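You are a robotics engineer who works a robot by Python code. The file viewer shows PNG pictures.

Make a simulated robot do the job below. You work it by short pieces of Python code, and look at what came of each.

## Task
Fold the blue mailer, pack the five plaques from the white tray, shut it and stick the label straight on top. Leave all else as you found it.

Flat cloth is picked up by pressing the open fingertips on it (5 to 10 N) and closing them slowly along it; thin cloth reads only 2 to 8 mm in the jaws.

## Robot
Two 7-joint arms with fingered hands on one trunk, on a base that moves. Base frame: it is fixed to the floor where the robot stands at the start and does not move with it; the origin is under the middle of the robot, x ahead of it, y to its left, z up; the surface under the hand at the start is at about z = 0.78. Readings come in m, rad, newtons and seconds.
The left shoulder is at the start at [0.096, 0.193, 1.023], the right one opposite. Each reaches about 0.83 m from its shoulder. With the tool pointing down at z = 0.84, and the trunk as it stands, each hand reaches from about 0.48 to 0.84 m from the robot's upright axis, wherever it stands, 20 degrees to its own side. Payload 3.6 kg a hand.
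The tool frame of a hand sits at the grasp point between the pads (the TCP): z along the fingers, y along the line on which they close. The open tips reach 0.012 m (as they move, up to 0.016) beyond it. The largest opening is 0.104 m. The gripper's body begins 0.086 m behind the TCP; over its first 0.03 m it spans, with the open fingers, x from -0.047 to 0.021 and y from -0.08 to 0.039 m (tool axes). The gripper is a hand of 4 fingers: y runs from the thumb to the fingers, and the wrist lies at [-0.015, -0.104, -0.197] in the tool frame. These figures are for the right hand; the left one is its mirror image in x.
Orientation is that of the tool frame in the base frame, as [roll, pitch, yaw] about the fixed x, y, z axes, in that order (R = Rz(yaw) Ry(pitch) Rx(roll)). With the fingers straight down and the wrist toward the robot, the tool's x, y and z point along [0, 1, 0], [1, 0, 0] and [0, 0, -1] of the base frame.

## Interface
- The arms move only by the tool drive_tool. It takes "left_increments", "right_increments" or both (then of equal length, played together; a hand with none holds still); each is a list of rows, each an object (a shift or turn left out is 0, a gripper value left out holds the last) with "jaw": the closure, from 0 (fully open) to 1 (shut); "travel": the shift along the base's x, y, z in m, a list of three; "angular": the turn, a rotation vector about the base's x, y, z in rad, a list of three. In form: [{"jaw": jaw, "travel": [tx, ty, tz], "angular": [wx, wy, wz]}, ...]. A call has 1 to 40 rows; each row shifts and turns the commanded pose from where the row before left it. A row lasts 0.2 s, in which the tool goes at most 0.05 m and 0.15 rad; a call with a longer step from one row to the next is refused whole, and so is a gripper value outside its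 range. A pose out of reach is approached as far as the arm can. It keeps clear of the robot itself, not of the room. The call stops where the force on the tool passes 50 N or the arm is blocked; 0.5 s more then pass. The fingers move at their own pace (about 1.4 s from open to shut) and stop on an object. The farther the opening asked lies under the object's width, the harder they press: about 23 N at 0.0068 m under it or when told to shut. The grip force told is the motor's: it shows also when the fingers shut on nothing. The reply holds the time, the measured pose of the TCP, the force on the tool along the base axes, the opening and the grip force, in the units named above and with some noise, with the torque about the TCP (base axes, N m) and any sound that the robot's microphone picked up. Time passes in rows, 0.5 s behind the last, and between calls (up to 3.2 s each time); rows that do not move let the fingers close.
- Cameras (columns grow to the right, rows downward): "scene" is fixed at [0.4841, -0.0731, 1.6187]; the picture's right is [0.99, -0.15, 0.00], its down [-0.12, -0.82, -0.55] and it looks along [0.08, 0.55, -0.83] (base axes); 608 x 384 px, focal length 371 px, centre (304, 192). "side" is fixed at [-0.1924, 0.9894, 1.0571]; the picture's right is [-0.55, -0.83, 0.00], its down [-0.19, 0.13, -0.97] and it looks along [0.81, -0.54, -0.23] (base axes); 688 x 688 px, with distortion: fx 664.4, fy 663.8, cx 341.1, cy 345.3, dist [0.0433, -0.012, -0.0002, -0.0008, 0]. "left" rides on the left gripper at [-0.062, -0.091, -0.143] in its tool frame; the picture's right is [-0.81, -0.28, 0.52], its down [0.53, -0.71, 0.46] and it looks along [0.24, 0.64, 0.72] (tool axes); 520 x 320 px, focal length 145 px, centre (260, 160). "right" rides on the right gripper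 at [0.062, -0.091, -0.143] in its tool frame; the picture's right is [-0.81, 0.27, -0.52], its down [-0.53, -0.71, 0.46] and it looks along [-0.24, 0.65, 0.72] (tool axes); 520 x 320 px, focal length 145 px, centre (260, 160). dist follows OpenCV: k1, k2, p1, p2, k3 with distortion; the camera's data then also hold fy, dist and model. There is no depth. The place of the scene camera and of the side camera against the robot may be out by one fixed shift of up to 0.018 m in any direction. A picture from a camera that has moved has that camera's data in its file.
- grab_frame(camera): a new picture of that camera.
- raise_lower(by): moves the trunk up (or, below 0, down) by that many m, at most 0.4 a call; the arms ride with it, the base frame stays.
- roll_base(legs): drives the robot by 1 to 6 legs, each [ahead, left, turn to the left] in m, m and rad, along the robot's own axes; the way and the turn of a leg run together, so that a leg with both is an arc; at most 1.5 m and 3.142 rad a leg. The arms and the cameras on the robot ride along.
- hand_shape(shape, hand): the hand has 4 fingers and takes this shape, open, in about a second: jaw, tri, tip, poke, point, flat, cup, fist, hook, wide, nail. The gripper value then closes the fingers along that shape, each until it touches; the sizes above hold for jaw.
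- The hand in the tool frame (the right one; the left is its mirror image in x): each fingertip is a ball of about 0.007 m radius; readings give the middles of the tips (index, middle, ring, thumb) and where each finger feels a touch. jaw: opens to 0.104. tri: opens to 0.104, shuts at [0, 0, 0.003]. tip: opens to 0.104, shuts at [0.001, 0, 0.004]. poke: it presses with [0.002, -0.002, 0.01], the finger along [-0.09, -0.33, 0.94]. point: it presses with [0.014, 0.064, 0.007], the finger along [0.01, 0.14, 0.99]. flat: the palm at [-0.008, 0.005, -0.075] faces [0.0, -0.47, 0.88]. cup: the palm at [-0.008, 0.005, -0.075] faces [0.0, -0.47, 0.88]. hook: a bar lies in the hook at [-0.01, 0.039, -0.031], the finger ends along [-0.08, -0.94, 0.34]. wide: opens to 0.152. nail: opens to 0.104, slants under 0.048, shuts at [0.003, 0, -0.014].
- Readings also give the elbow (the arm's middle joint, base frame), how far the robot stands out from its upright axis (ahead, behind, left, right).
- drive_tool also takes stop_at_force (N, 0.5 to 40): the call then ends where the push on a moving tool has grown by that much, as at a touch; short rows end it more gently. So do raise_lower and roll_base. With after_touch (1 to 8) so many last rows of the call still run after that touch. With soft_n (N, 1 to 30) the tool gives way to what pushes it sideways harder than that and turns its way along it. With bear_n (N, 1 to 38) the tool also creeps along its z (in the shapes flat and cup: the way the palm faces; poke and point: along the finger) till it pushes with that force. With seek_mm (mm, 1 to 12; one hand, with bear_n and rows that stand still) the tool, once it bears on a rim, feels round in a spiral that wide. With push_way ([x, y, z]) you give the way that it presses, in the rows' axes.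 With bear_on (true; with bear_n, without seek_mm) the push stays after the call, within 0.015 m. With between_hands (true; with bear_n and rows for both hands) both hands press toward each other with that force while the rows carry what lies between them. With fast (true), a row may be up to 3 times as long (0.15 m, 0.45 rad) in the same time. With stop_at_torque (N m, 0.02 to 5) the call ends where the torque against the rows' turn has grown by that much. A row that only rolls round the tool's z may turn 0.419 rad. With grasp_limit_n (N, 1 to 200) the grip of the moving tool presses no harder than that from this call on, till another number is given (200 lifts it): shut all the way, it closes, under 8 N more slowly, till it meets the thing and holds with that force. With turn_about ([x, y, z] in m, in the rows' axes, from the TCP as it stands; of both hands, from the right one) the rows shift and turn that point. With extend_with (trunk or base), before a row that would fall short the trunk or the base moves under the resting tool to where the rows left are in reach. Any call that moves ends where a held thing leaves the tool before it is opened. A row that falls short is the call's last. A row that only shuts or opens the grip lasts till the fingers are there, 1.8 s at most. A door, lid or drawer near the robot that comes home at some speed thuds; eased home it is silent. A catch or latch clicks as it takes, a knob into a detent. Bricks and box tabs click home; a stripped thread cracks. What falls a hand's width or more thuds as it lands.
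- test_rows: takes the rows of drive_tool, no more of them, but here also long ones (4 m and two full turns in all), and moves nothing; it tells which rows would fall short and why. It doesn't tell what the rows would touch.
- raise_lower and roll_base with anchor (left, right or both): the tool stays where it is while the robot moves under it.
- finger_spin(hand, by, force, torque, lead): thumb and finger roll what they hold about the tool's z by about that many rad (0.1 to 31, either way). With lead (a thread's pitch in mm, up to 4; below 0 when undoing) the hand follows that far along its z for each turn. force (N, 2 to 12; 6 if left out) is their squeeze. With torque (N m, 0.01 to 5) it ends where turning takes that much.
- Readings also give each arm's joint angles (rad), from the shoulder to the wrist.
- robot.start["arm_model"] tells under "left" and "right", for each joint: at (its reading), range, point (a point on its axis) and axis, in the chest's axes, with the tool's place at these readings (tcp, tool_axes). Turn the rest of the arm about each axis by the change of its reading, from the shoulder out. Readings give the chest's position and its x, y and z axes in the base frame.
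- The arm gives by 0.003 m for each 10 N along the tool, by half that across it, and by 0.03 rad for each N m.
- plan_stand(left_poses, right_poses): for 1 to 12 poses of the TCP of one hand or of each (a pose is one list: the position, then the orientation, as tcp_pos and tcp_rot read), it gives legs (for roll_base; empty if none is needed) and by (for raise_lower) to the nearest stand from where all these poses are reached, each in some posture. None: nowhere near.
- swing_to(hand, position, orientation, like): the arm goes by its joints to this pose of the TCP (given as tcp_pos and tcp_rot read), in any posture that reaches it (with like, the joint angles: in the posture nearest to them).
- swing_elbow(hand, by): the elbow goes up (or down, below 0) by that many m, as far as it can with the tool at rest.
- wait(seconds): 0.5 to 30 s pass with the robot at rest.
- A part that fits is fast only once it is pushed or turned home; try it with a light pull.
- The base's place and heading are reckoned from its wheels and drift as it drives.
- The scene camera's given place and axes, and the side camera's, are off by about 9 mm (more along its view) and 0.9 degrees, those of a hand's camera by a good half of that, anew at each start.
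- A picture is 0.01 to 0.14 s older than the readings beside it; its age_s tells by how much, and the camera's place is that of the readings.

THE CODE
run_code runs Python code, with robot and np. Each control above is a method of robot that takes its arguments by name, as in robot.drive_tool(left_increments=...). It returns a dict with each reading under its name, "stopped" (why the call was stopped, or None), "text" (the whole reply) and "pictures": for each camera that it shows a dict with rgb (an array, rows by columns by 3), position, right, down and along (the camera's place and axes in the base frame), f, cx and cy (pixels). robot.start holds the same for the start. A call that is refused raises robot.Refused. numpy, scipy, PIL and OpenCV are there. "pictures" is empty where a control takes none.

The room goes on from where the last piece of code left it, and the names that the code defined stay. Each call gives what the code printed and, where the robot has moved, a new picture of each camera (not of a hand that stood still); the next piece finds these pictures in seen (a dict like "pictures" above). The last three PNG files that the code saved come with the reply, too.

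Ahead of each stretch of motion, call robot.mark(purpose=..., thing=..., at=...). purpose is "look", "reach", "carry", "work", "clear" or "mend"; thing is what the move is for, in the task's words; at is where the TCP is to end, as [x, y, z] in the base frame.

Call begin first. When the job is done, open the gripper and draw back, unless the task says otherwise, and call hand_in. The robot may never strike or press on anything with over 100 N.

Request:
begin()

```text
The code runs in /workdir/runs/start0.
time_s: 0.0
left_tcp_pos: [0.4115, 0.4093, 0.9959]
left_tcp_rot: [3.141, 0.001, 1.57]
left_force: [-0.4, -0.3, 0.1]
left_moment: [0.02, 0.0, 0.01]
left_gripper_width: 0.1039
left_finger_force: 0.1
left_shape: jaw
left_fingertips: [[-0.0063, 0.0578, 0.0033], [0.0108, 0.0593, 0.0033], [0.0282, 0.06, 0.0006], [0.0003, -0.0595, 0.0021]]
left_joint angles: [0.667, 1.395, 0.752, 2.068, 1.503, -1.749, 0.379]
left_elbow: [0.1186, 0.5065, 0.9863]
right_tcp_pos: [0.4844, -0.0006, 0.9673]
right_tcp_rot: [-3.141, 0.0, 1.572]
right_force: [0.3, 0.4, 0.1]
right_moment: [-0.04, -0.01, 0.01]
right_gripper_width: 0.1035
right_finger_force: 0.1
right_shape: jaw
right_fingertips: [[0.0062, 0.0578, 0.0033], [-0.0107, 0.0583, 0.0041], [-0.0274, 0.0586, 0.0004], [0.0003, -0.0592, 0.0019]]
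right_joint angles: [2.231, 0.356, -1.094, 2.042, -2.033, 2.002, -1.702]
right_elbow: [0.3978, -0.2774, 1.0393]
trunk travel left (down, up): [-0.25, 0.286]
robot x, y, heading: [0.0008, -0.0001, 0.0]
stands out: [0.561, 0.292, 0.569, 0.344]
chest position: [0.0807, -0.001, 1.0346]
chest axes: [[0.8012, 0.0, -0.5984], [0.0, 1.0, 0.0], [0.5984, 0.0, 0.8012]]
at 0 s; pictures: scene, right, left, side
```

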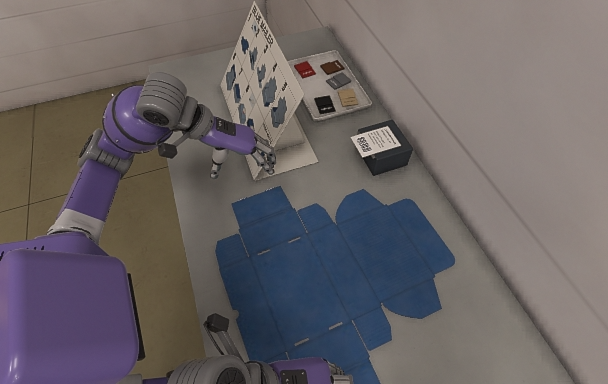

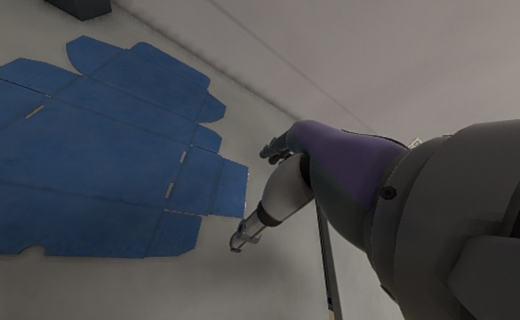

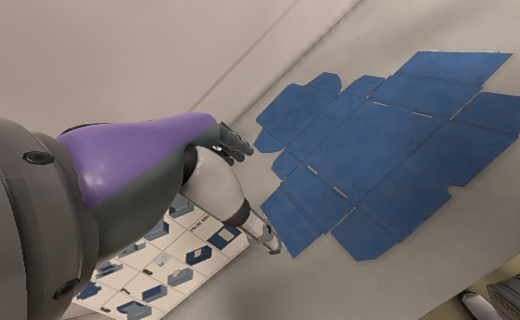

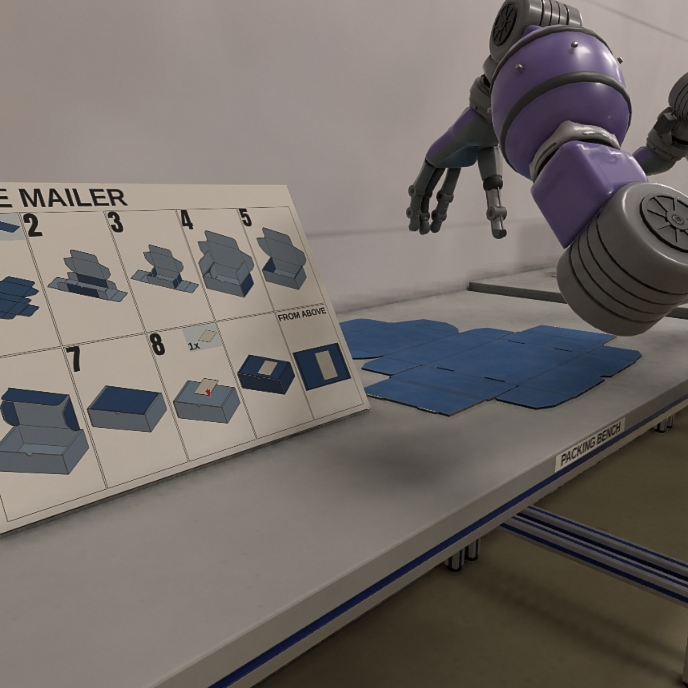

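```python
import numpy as np, cv2, os, json
from PIL import Image
print(os.getcwd())
S=robot.start
print(S.keys())
print(json.dumps(S['arm_model'],default=str)[:3000])
P=S['pictures']
for k,v in P.items():
    print(k,{a:(b if a!='rgb' else b.shape) for a,b in v.items()})
def save(img,name,box=None,s=3):
    a=img if box is None else img[box[1]:box[3],box[0]:box[2]]
    Image.fromarray(a).resize((int(a.shape[1]*s),int(a.shape[0]*s)),Image.BICUBIC).save(name)
save(P['scene']['rgb'],'a.png',(180,0,500,384),3.5)
save(P['side']['rgb'],'b.png',(0,170,400,540),3.5)
save(P['side']['rgb'],'c.png',(320,290,688,440),4)
```

```text
/workdir/runs/start0
dict_keys(['stopped', 'text', 'time_s', 'left_tcp_pos', 'left_tcp_rot', 'left_force', 'left_moment', 'left_gripper_width', 'left_finger_force', 'left_shape', 'left_fingertips', 'left_joint angles', 'left_elbow', 'right_tcp_pos', 'right_tcp_rot', 'right_force', 'right_moment', 'right_gripper_width', 'right_finger_force', 'right_shape', 'right_fingertips', 'right_joint angles', 'right_elbow', 'trunk travel left (down, up)', 'robot x, y, heading', 'stands out', 'chest position', 'chest axes', 'pictures', 'arm_model'])
{"left": {"at": [0.66741, 1.39434, 0.75241, 2.06804, 1.50308, -1.74812, 0.37891], "range": [[-1.15192, 2.96706], [-0.40143, 2.56563], [-2.56563, 2.56563], [0.03491, 2.51327], [-2.86234, 2.86234], [-2.00713, 2.00713], [-3.00197, 3.00197]], "point": [[0.02, 0.1246, 0.0], [0.02, 0.1926, 0.0], [0.0302, 0.2848, -0.0129], [0.0585, 0.5033, -0.0144], [0.0714, 0.4966, 0.0811], [0.0883, 0.4253, 0.2627], [0.1411, 0.4253, 0.2474]], "axis": [[0.0, -1.0, 0.0], [0.7855, 0.0, 0.6189], [-0.1087, -0.9845, 0.1379], [0.9816, -0.1282, -0.1416], [-0.0862, 0.3641, -0.9274], [-0.1037, -0.929, -0.3551], [-0.9601, 0.0003, 0.2795]], "slides": [false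, false, false, false, false, false, false], "tcp": [0.29, 0.4102, 0.1672], "tool_axes": [[0.0003, 1.0, 0.0], [0.8011, -0.0003, 0.5986], [0.5986, -0.0001, -0.8011]]}, "right": {"at": [2.23123, 0.35535, -1.09519, 2.04221, -2.03244, 2.00242, -1.70135], "range": [[-1.15192, 2.96706], [-0.40143, 2.56563], [-2.56563, 2.56563], [0.03491, 2.51327], [-2.86234, 2.86234], [-2.00713, 2.00713], [-3.00197, 3.00197]], "point": [[0.02, -0.1246, 0.0], [0.02, -0.1926, 0.0], [0.0893, -0.2252, 0.0538], [0.2499, -0.2769, 0.1955], [0.2347, -0.1919, 0.239], [0.1624, -0.0155, 0.284], [0.2152, -0.0155, 0.2687]], "axis": [[0.0, -1.0, 0.0], [0.6135, 0.0, -0.7897], [0.7403, -0.348, 0.5752], [-0.6712, -0.4293, 0.6043], [-0.3689, 0.9006, 0.23], [-0.2766, 0.1299, -0.9522], [0.9603, 0.0001, -0.279]], "slides": [false, false, false, false, false, false, false], "tcp": [0.3642, -0.0005, 0.1886], "tool_axes": [[-0.0002, 1.0, -0.0003], [0.8007, 0.0003, 0.599], [0.599, -0.0002, -0.8007]]}}
scene {'position': array([ 0.4841, -0.0731,  1.6187]), 'right': array([ 0.9888, -0.1493,  0.    ]), 'down': array([-0.1245, -0.8244, -0.5521]), 'along': array([ 0.0825,  0.5459, -0.8338]), 'f': 370.9, 'cx': 304.0, 'cy': 192.0, 'age_s': 0.024, 'rgb': (384, 608, 3)}
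right {'position': array([0.3949, 0.062 , 1.1104]), 'right': array([ 0.2745, -0.8097,  0.5187]), 'down': array([-0.7122, -0.5336, -0.4561]), 'along': array([ 0.646 , -0.2442, -0.7231]), 'f': 145.3, 'cx': 260.0, 'cy': 160.0, 'age_s': 0.042, 'rgb': (320, 520, 3)}
left {'position': array([0.3206, 0.3487, 1.1403]), 'right': array([-0.2736, -0.8115, -0.5165]), 'down': array([-0.7131,  0.5314, -0.4573]), 'along': array([ 0.6455,  0.2433, -0.724 ]), 'f': 145.3, 'cx': 260.0, 'cy': 160.0, 'age_s': 0.049, 'rgb': (320, 520, 3)}
side {'position': array([-0.1924,  0.9894,  1.0571]), 'right': array([-0.5519, -0.8339,  0.    ]), 'down': array([-0.1914,  0.1267, -0.9733]), 'along': array([ 0.8116, -0.5372, -0.2296]), 'f': 664.4, 'cx': 341.1, 'cy': 345.3, 'fy': 663.8, 'dist': array([ 0.0433, -0.012 , -0.0002, -0.0008,  0.    ]), 'model': 'radial', 'age_s': 0.053, 'rgb': (688, 688, 3)}
at 0 s; pictures: a.png, b.png, c.png
```

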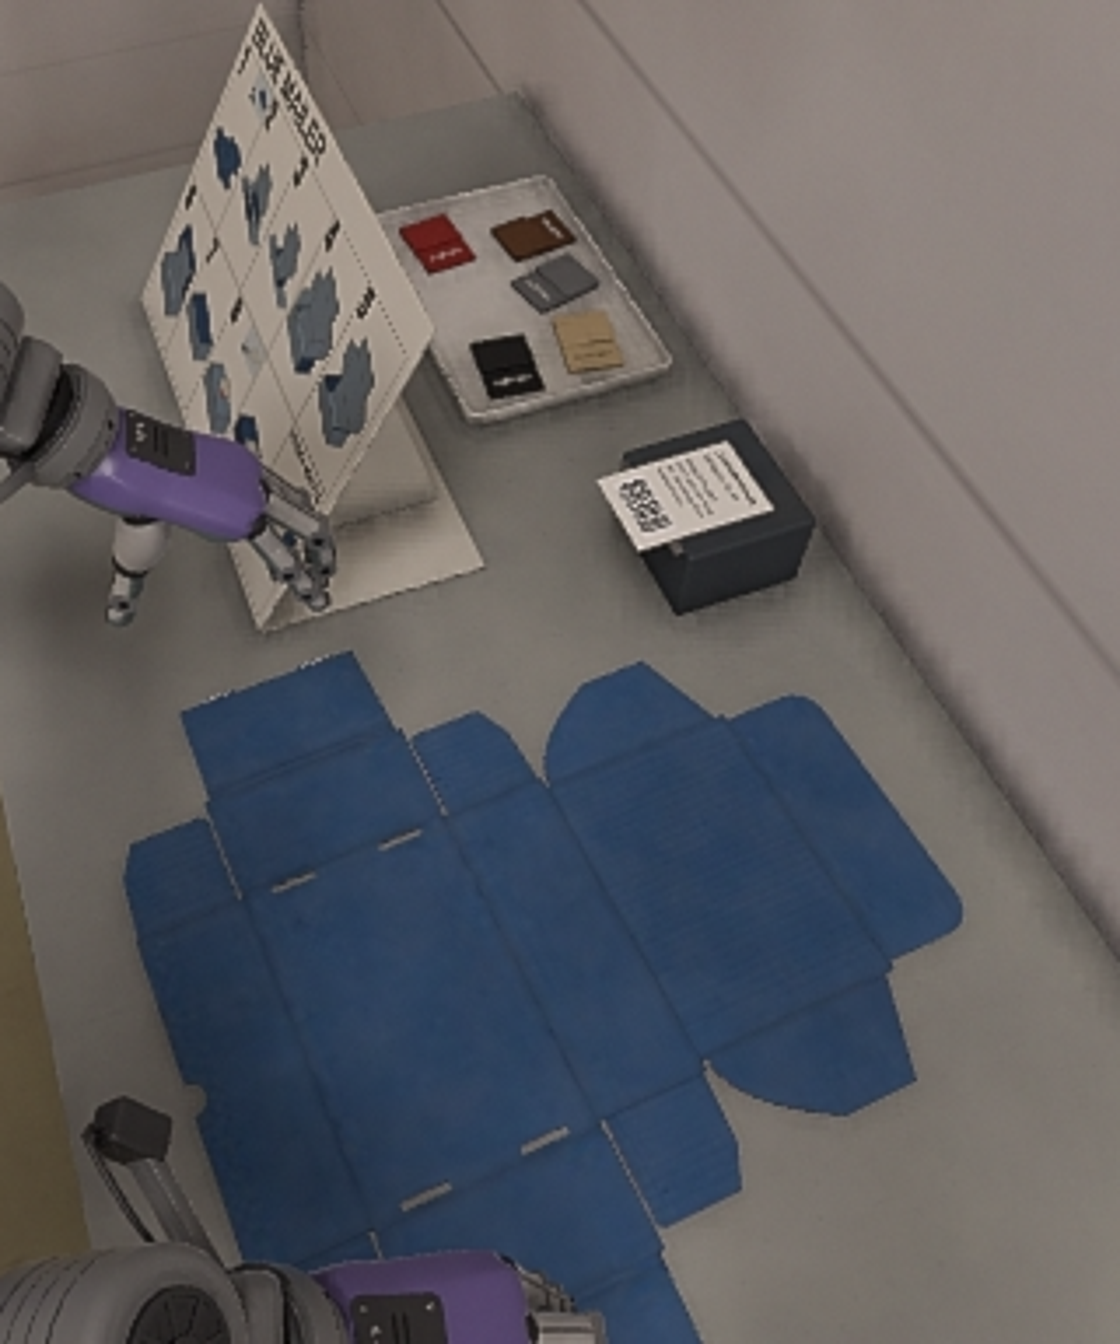

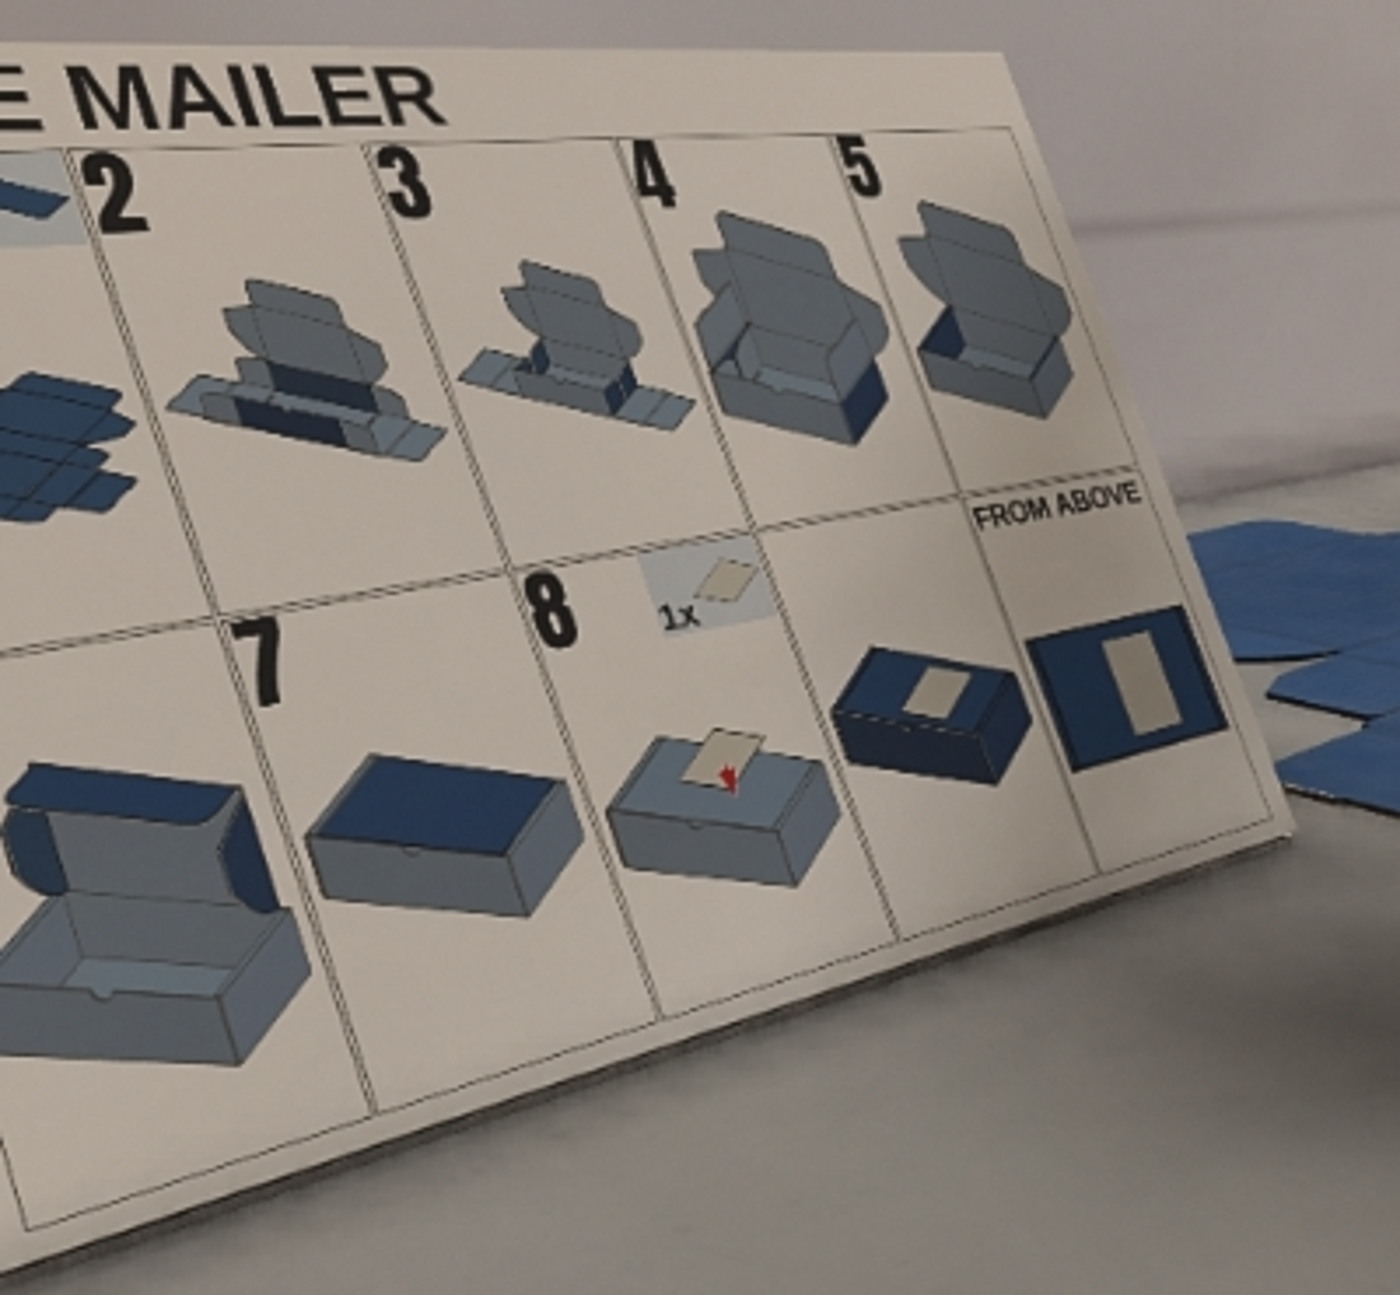

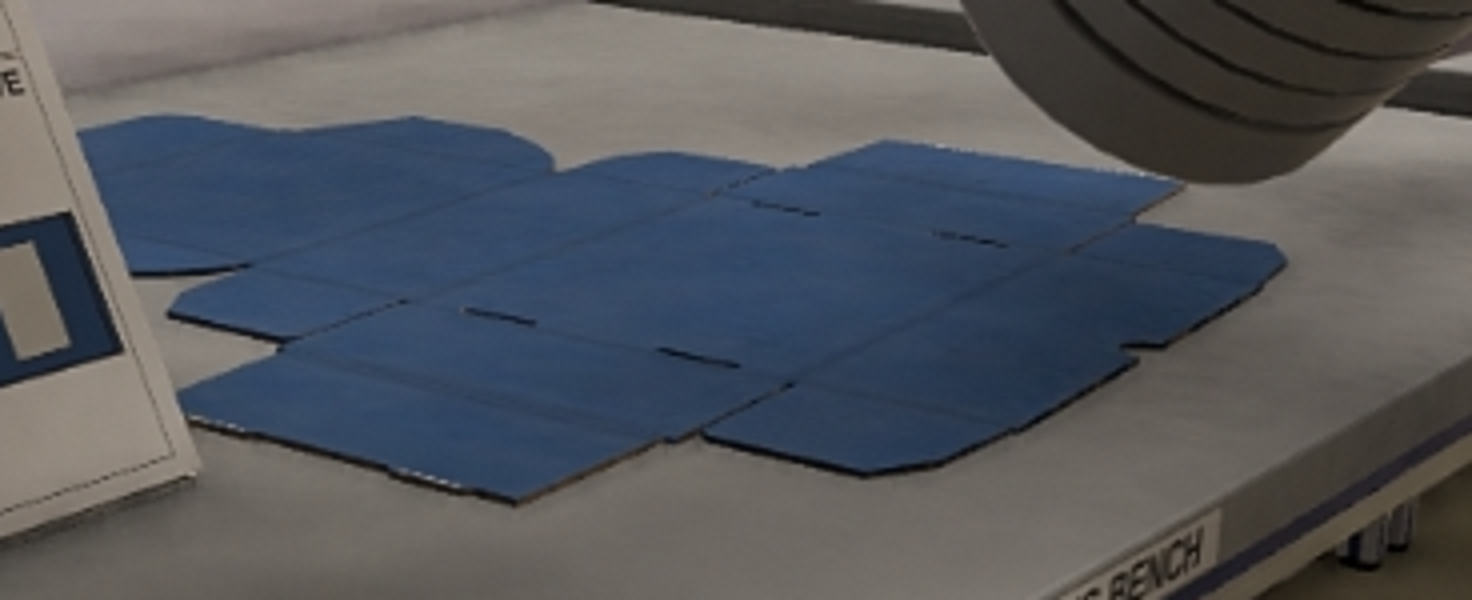

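```python
from scipy.spatial.transform import Rotation as Rot
def proj(c,X):
    X=np.atleast_2d(np.asarray(X,float))-c['position']
    x=X@c['right'];y=X@c['down'];z=X@c['along']
    x=x/z;y=y/z
    if 'dist' in c:
        k1,k2,p1,p2,k3=c['dist'];r2=x*x+y*y;d=1+k1*r2+k2*r2**2+k3*r2**3
        x,y=x*d+2*p1*x*y+p2*(r2+2*x*x),y*d+p1*(r2+2*y*y)+2*p2*x*y
    u=np.stack([c['f']*x+c['cx'],c.get('fy',c['f'])*y+c['cy']],-1)
    u[z<=0.005]=-1e4
    return u
def ray(c,u,v):
    x=(u-c['cx'])/c['f'];y=(v-c['cy'])/c.get('fy',c['f'])
    if 'dist' in c:
        K=np.array([[c['f'],0,c['cx']],[0,c['fy'],c['cy']],[0,0,1]])
        x,y=cv2.undistortPoints(np.array([[[u,v]]],float),K,np.array(c['dist']))[0,0]
    d=x*c['right']+y*c['down']+c['along'];return d/np.linalg.norm(d)
def onz(c,u,v,z):
    d=ray(c,u,v);return c['position']+d*(z-c['position'][2])/d[2]
def top(c,z,xr,yr,res=0.0006,name=None,grid=0.05):
    xs=np.arange(xr[1],xr[0],-res);ys=np.arange(yr[1],yr[0],-res)
    Y,X=np.meshgrid(ys,xs)
    u=proj(c,np.stack([X.ravel(),Y.ravel(),np.full(X.size,z)],1)).reshape(X.shape+(2,)).astype(np.float32)
    im=cv2.remap(c['rgb'],u[...,0],u[...,1],cv2.INTER_CUBIC)
    im=np.ascontiguousarray(np.clip(im*1.5,0,255).astype(np.uint8))
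    if grid:
        for x in np.arange(np.ceil(xr[0]/grid)*grid,xr[1],grid):
            r=int(round((xr[1]-x)/res));cv2.line(im,(0,r),(12,r),(255,255,0),1);cv2.putText(im,'%.2f'%x,(14,r+4),0,0.4,(255,255,0),1)
            for y in np.arange(np.ceil(yr[0]/grid)*grid,yr[1],grid):
                cv2.drawMarker(im,(int(round((yr[1]-y)/res)),r),(255,255,0),cv2.MARKER_CROSS,5,1)
        for y in np.arange(np.ceil(yr[0]/grid)*grid,yr[1],grid):
            r=int(round((yr[1]-y)/res));cv2.putText(im,'%.2f'%y,(r-14,12),0,0.4,(255,255,0),1)
    if name: Image.fromarray(im).save(name)
    return im
top(P['scene'],0.783,(0.3,1.0),(-0.15,0.65),name='a.png')
top(P['right'],0.783,(0.3,1.0),(-0.15,0.65),name='b.png')
top(P['left'],0.783,(0.3,1.0),(-0.15,0.65),name='c.png')
```

```text
at 0 s; pictures: a.png, b.png, c.png
```

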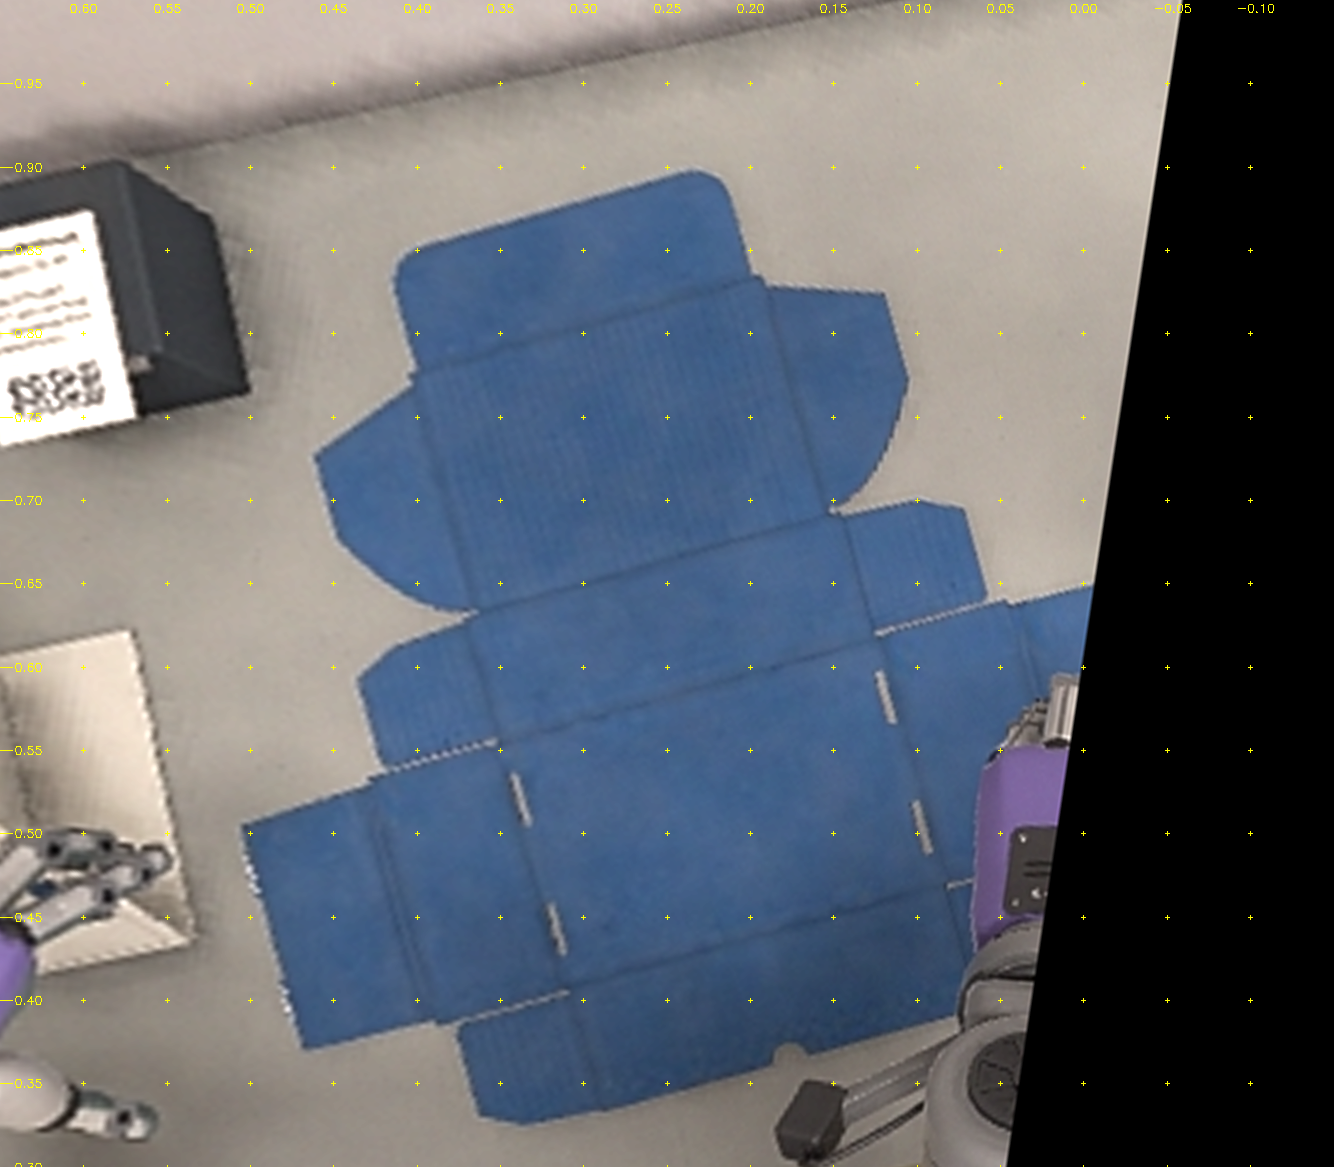

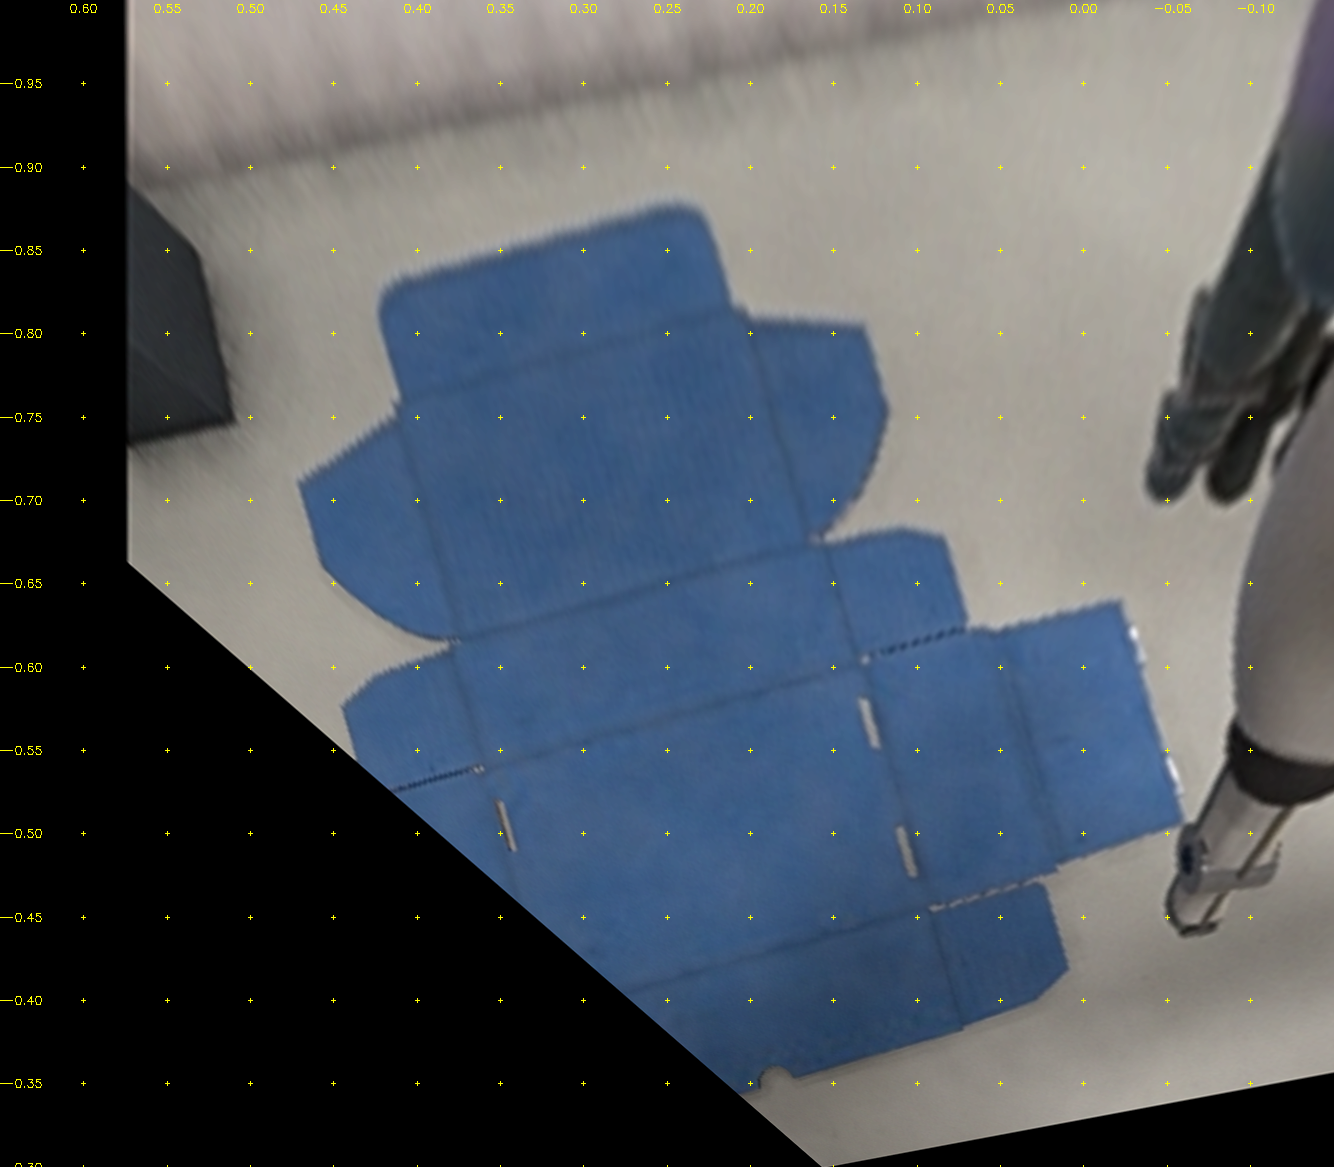

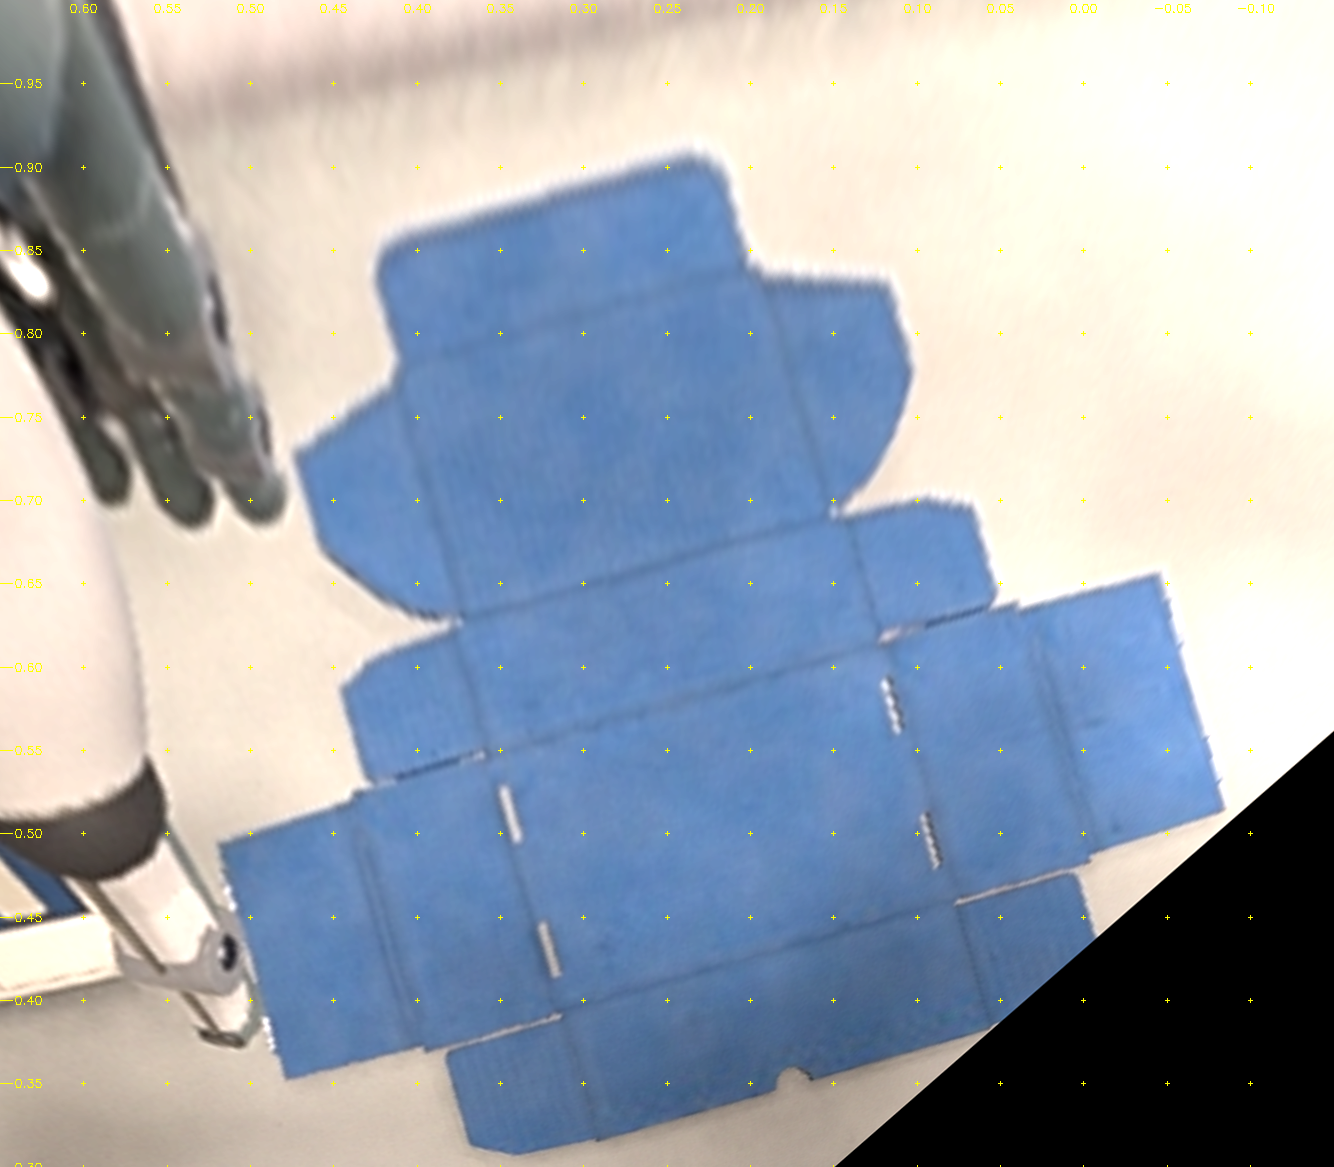

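```python
def grab(cam,n=6):
    acc=[]
    for i in range(n):
        r=robot.grab_frame(camera=cam)
        c=r['pictures'][cam] if 'pictures' in r else r
        acc.append(c['rgb'].astype(np.float32))
    c=dict(c);c['rgb']=np.clip(np.mean(acc,0),0,255).astype(np.uint8)
    return c
A0={k:grab(k,5) for k in ['scene','side','left','right']}
def zoom(c,box,s,name,gain=1.5,tick=10,pts=None,lines=None):
    a=c['rgb'] if isinstance(c,dict) else c
    a=a[box[1]:box[3],box[0]:box[2]]
    im=cv2.resize(np.clip(a*gain,0,255).astype(np.uint8),None,fx=s,fy=s,interpolation=cv2.INTER_CUBIC)
    f=lambda u,v:(int(round((u-box[0]+0.5)*s-0.5)),int(round((v-box[1]+0.5)*s-0.5)))
    if tick:
        for u in range((box[0]//tick+1)*tick,box[2],tick):
            x=f(u,0)[0];cv2.line(im,(x,0),(x,8),(255,255,0),1)
            if u%(2*tick)==0:cv2.putText(im,str(u),(x-12,20),0,0.4,(255,255,0),1)
        for v in range((box[1]//tick+1)*tick,box[3],tick):
            y=f(0,v)[1];cv2.line(im,(0,y),(8,y),(255,255,0),1)
            if v%(2*tick)==0:cv2.putText(im,str(v),(10,y+4),0,0.4,(255,255,0),1)
    if pts is not None:
        for u,v in pts: 
            if abs(u)<5000: cv2.drawMarker(im,f(u,v),(255,0,0),cv2.MARKER_CROSS,9,1)
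    if lines is not None:
        for L in lines:
            for p,q in zip(L[:-1],L[1:]):
                if abs(p[0])<5000 and abs(q[0])<5000: cv2.line(im,f(*p),f(*q),(255,60,0),1,cv2.LINE_AA)
    if name: Image.fromarray(im).save(name)
    return im
zoom(A0['side'],(330,305,520,425),8,'a.png',1.8)
zoom(A0['side'],(480,305,670,425),8,'b.png',1.8)
top(A0['scene'],0.783,(0.2,1.1),(0.4,1.4),res=0.0008,name='c.png')
print(robot.wait.__doc__)
```

```text
None
at 0 s; pictures: a.png, b.png, c.png
```

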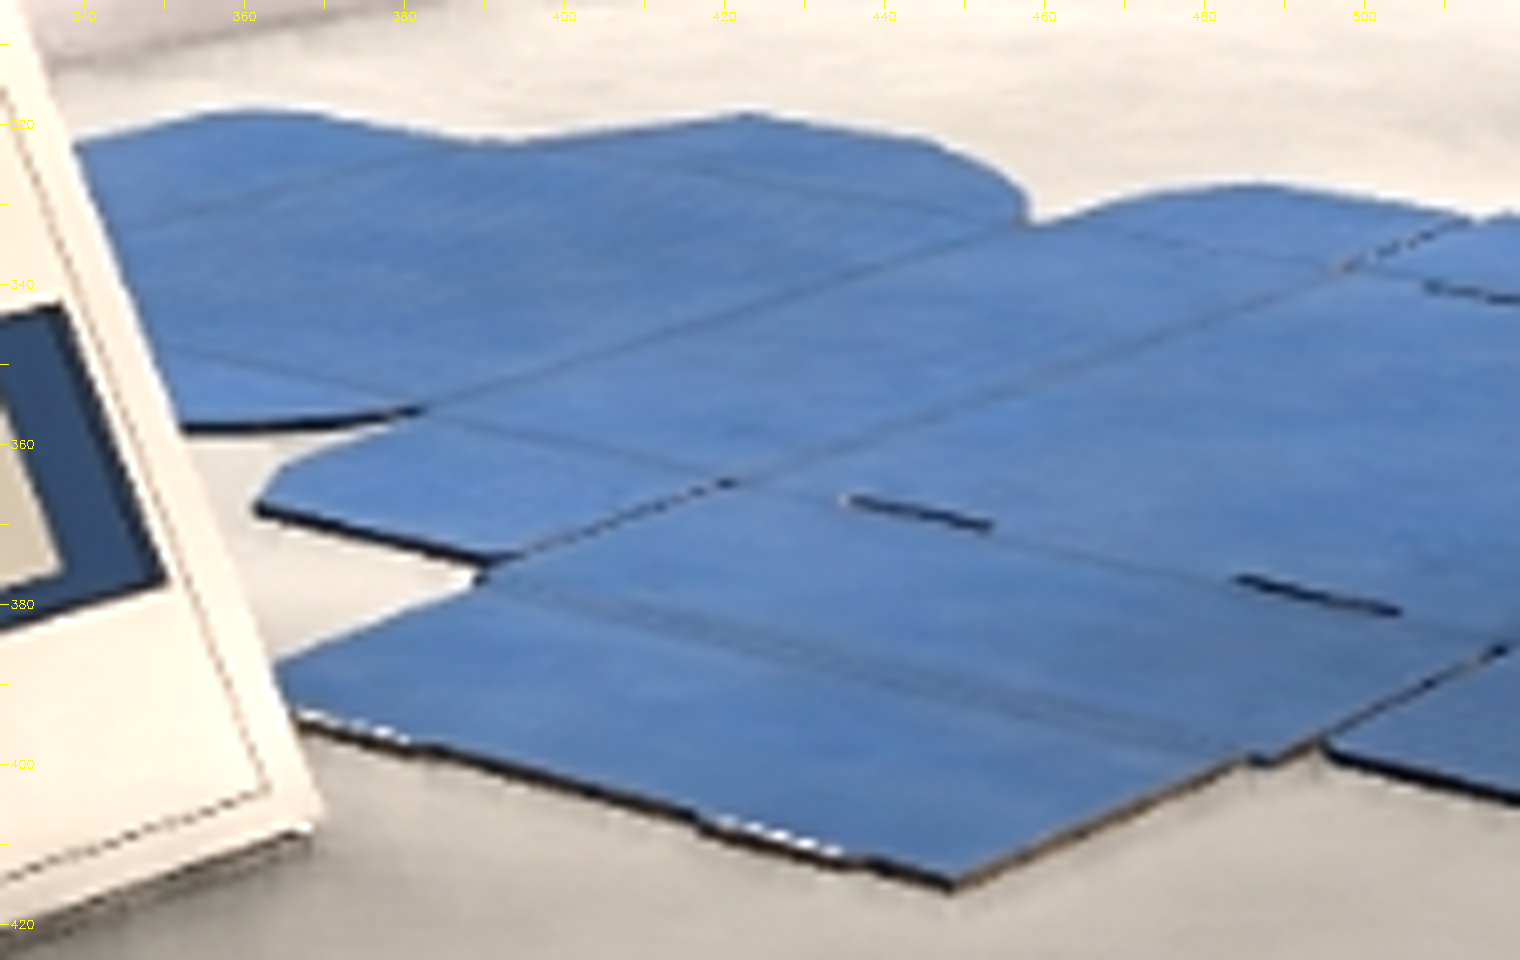

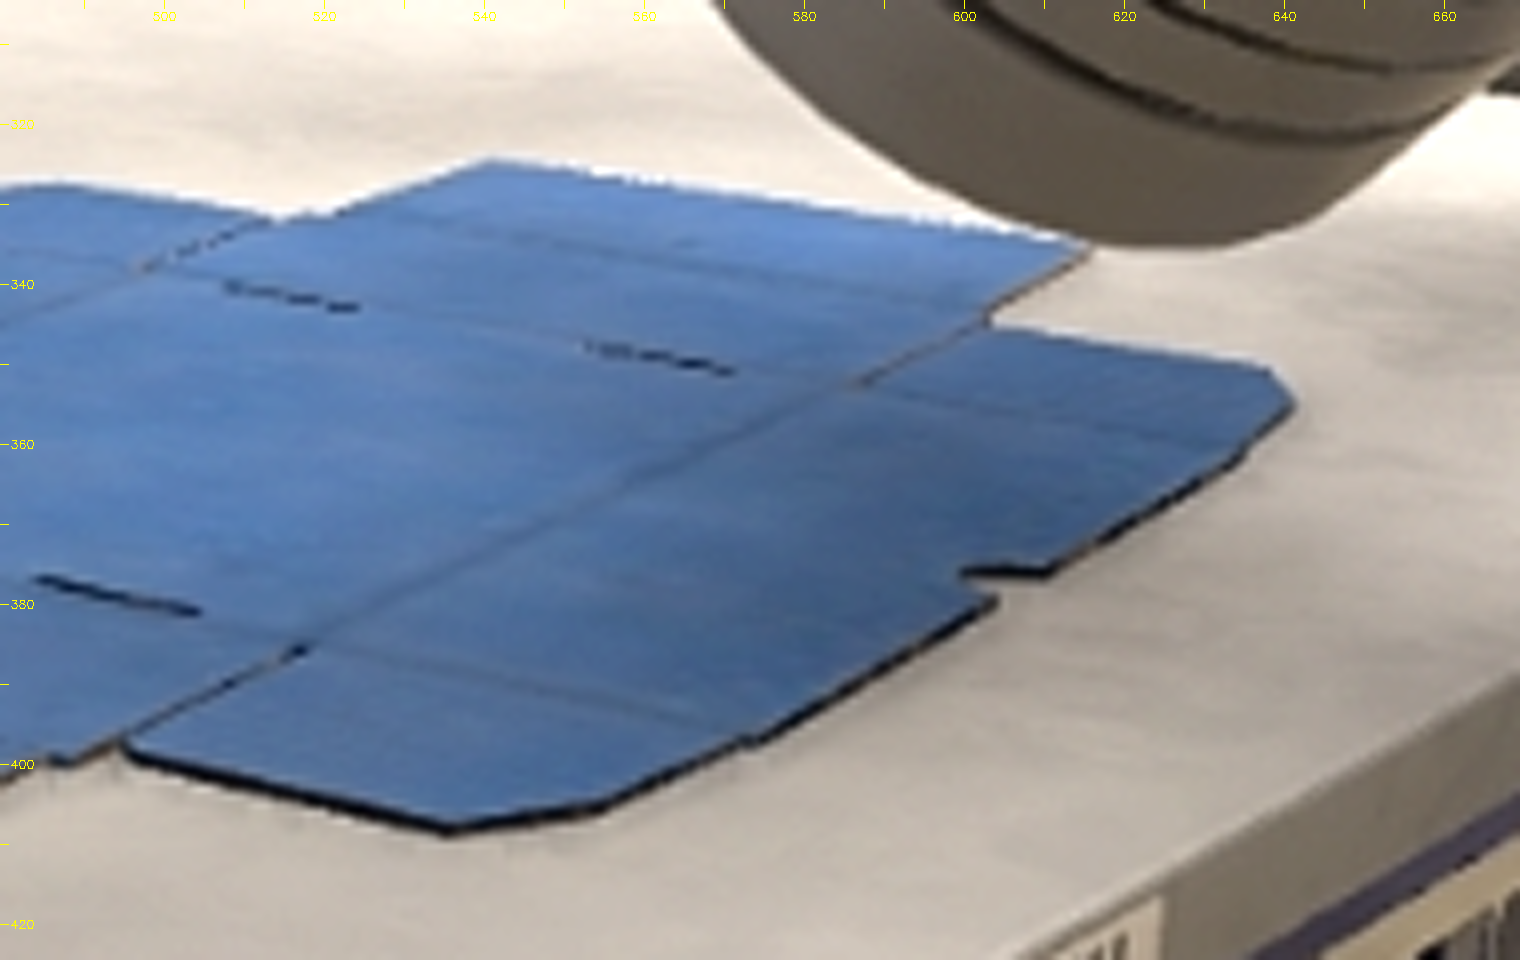

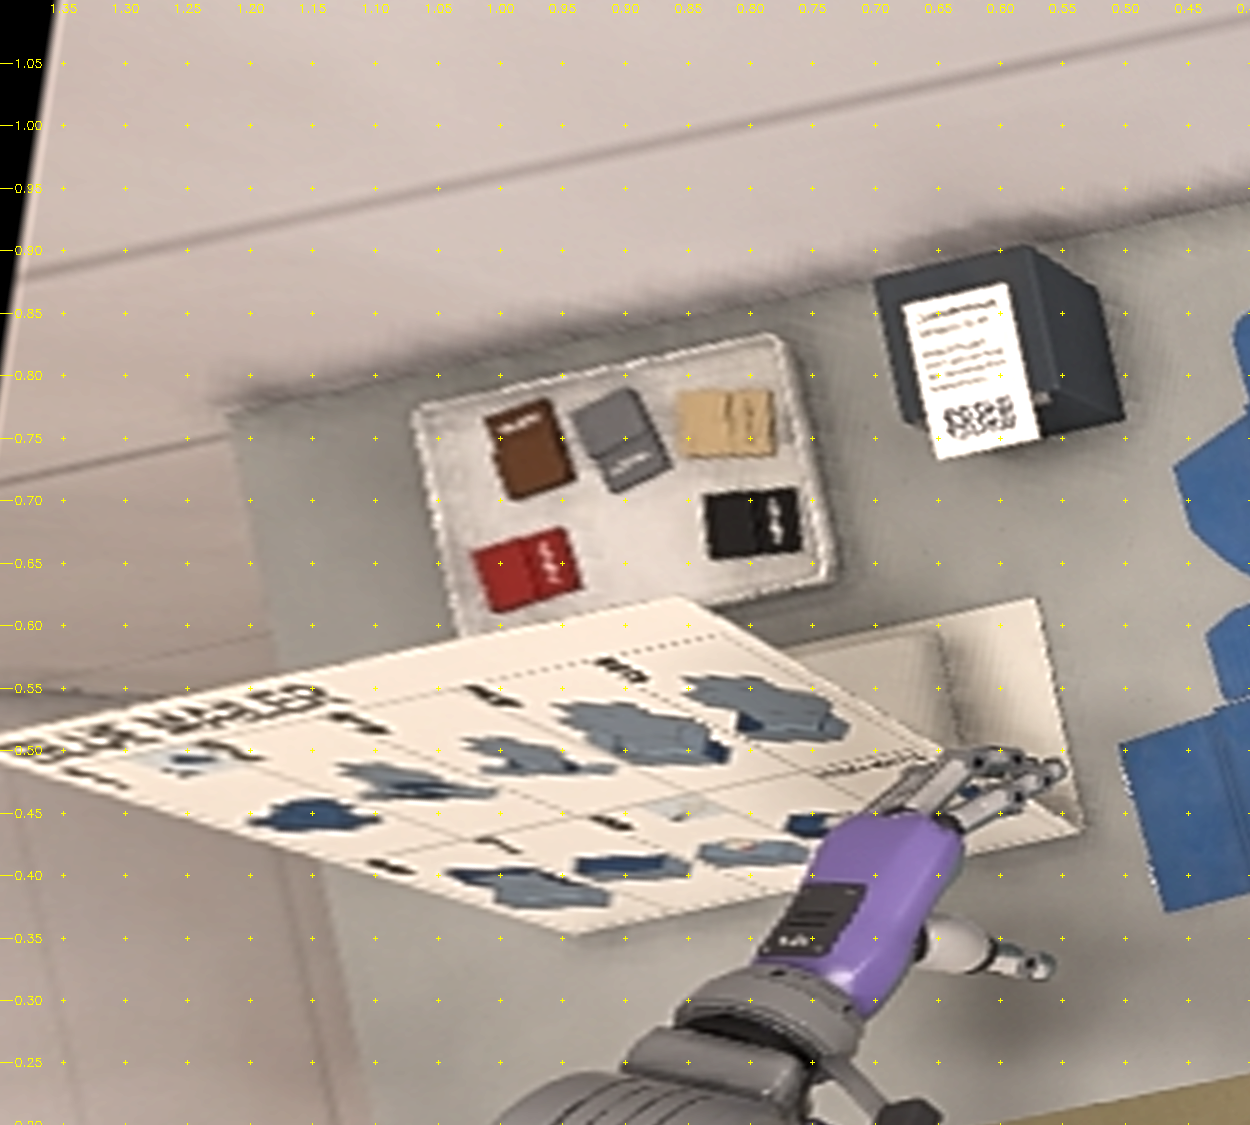

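```python
def Rm(rpy): return Rot.from_euler('xyz',rpy).as_matrix()
def tips(st,h): return np.array(st[h+'_tcp_pos'])+np.array(st[h+'_fingertips'])@Rm(st[h+'_tcp_rot']).T
tl=tips(S,'left');tr=tips(S,'right');print(tl,tr)
def cat(ims,name):
    H=max(i.shape[0] for i in ims)
    Image.fromarray(np.hstack([np.pad(i,((0,H-i.shape[0]),(0,6),(0,0))) for i in ims])).save(name)
for k,t in [('scene',tl),('side',tl),('left',tl),('right',tr)]: print(k,proj(A0[k],t).round(1))
cat([zoom(A0['scene'],(200,130,290,195),9,None,pts=proj(A0['scene'],tl)),zoom(A0['side'],(400,170,520,250),7,None,pts=proj(A0['side'],tl))],'a.png')
cat([zoom(A0['left'],(200,110,300,270),7,None,pts=proj(A0['left'],tl)),zoom(A0['right'],(215,110,315,270),7,None,pts=proj(A0['right'],tr))],'b.png')
```

```text
[[0.46929691 0.40295071 0.99264056]
 [0.47081052 0.4200495  0.99262435]
 [0.47152278 0.43745163 0.99530736]
 [0.35200151 0.40964524 0.99376444]] [[ 5.42190529e-01  5.66956544e-03  9.63965745e-01]
 [ 5.42710397e-01 -1.12298211e-02  9.63165449e-01]
 [ 5.43032691e-01 -2.79294452e-02  9.66865271e-01]
 [ 4.25198566e-01 -3.71258997e-04  9.65435085e-01]]
scene [[263.3 170.6]
 [263.3 164.2]
 [262.8 157. ]
 [206.8 174.5]]
side [[436.2 239.3]
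 [425.3 239.8]
 [414.6 238.2]
 [499.9 244.7]]
left [[254.3 153.5]
 [245.1 158.9]
 [235.1 163.8]
 [278.2 239.2]]
right [[266.8 154.6]
 [275.5 160.6]
 [285.6 165.2]
 [243.  241. ]]
at 0 s; pictures: a.png, b.png
```

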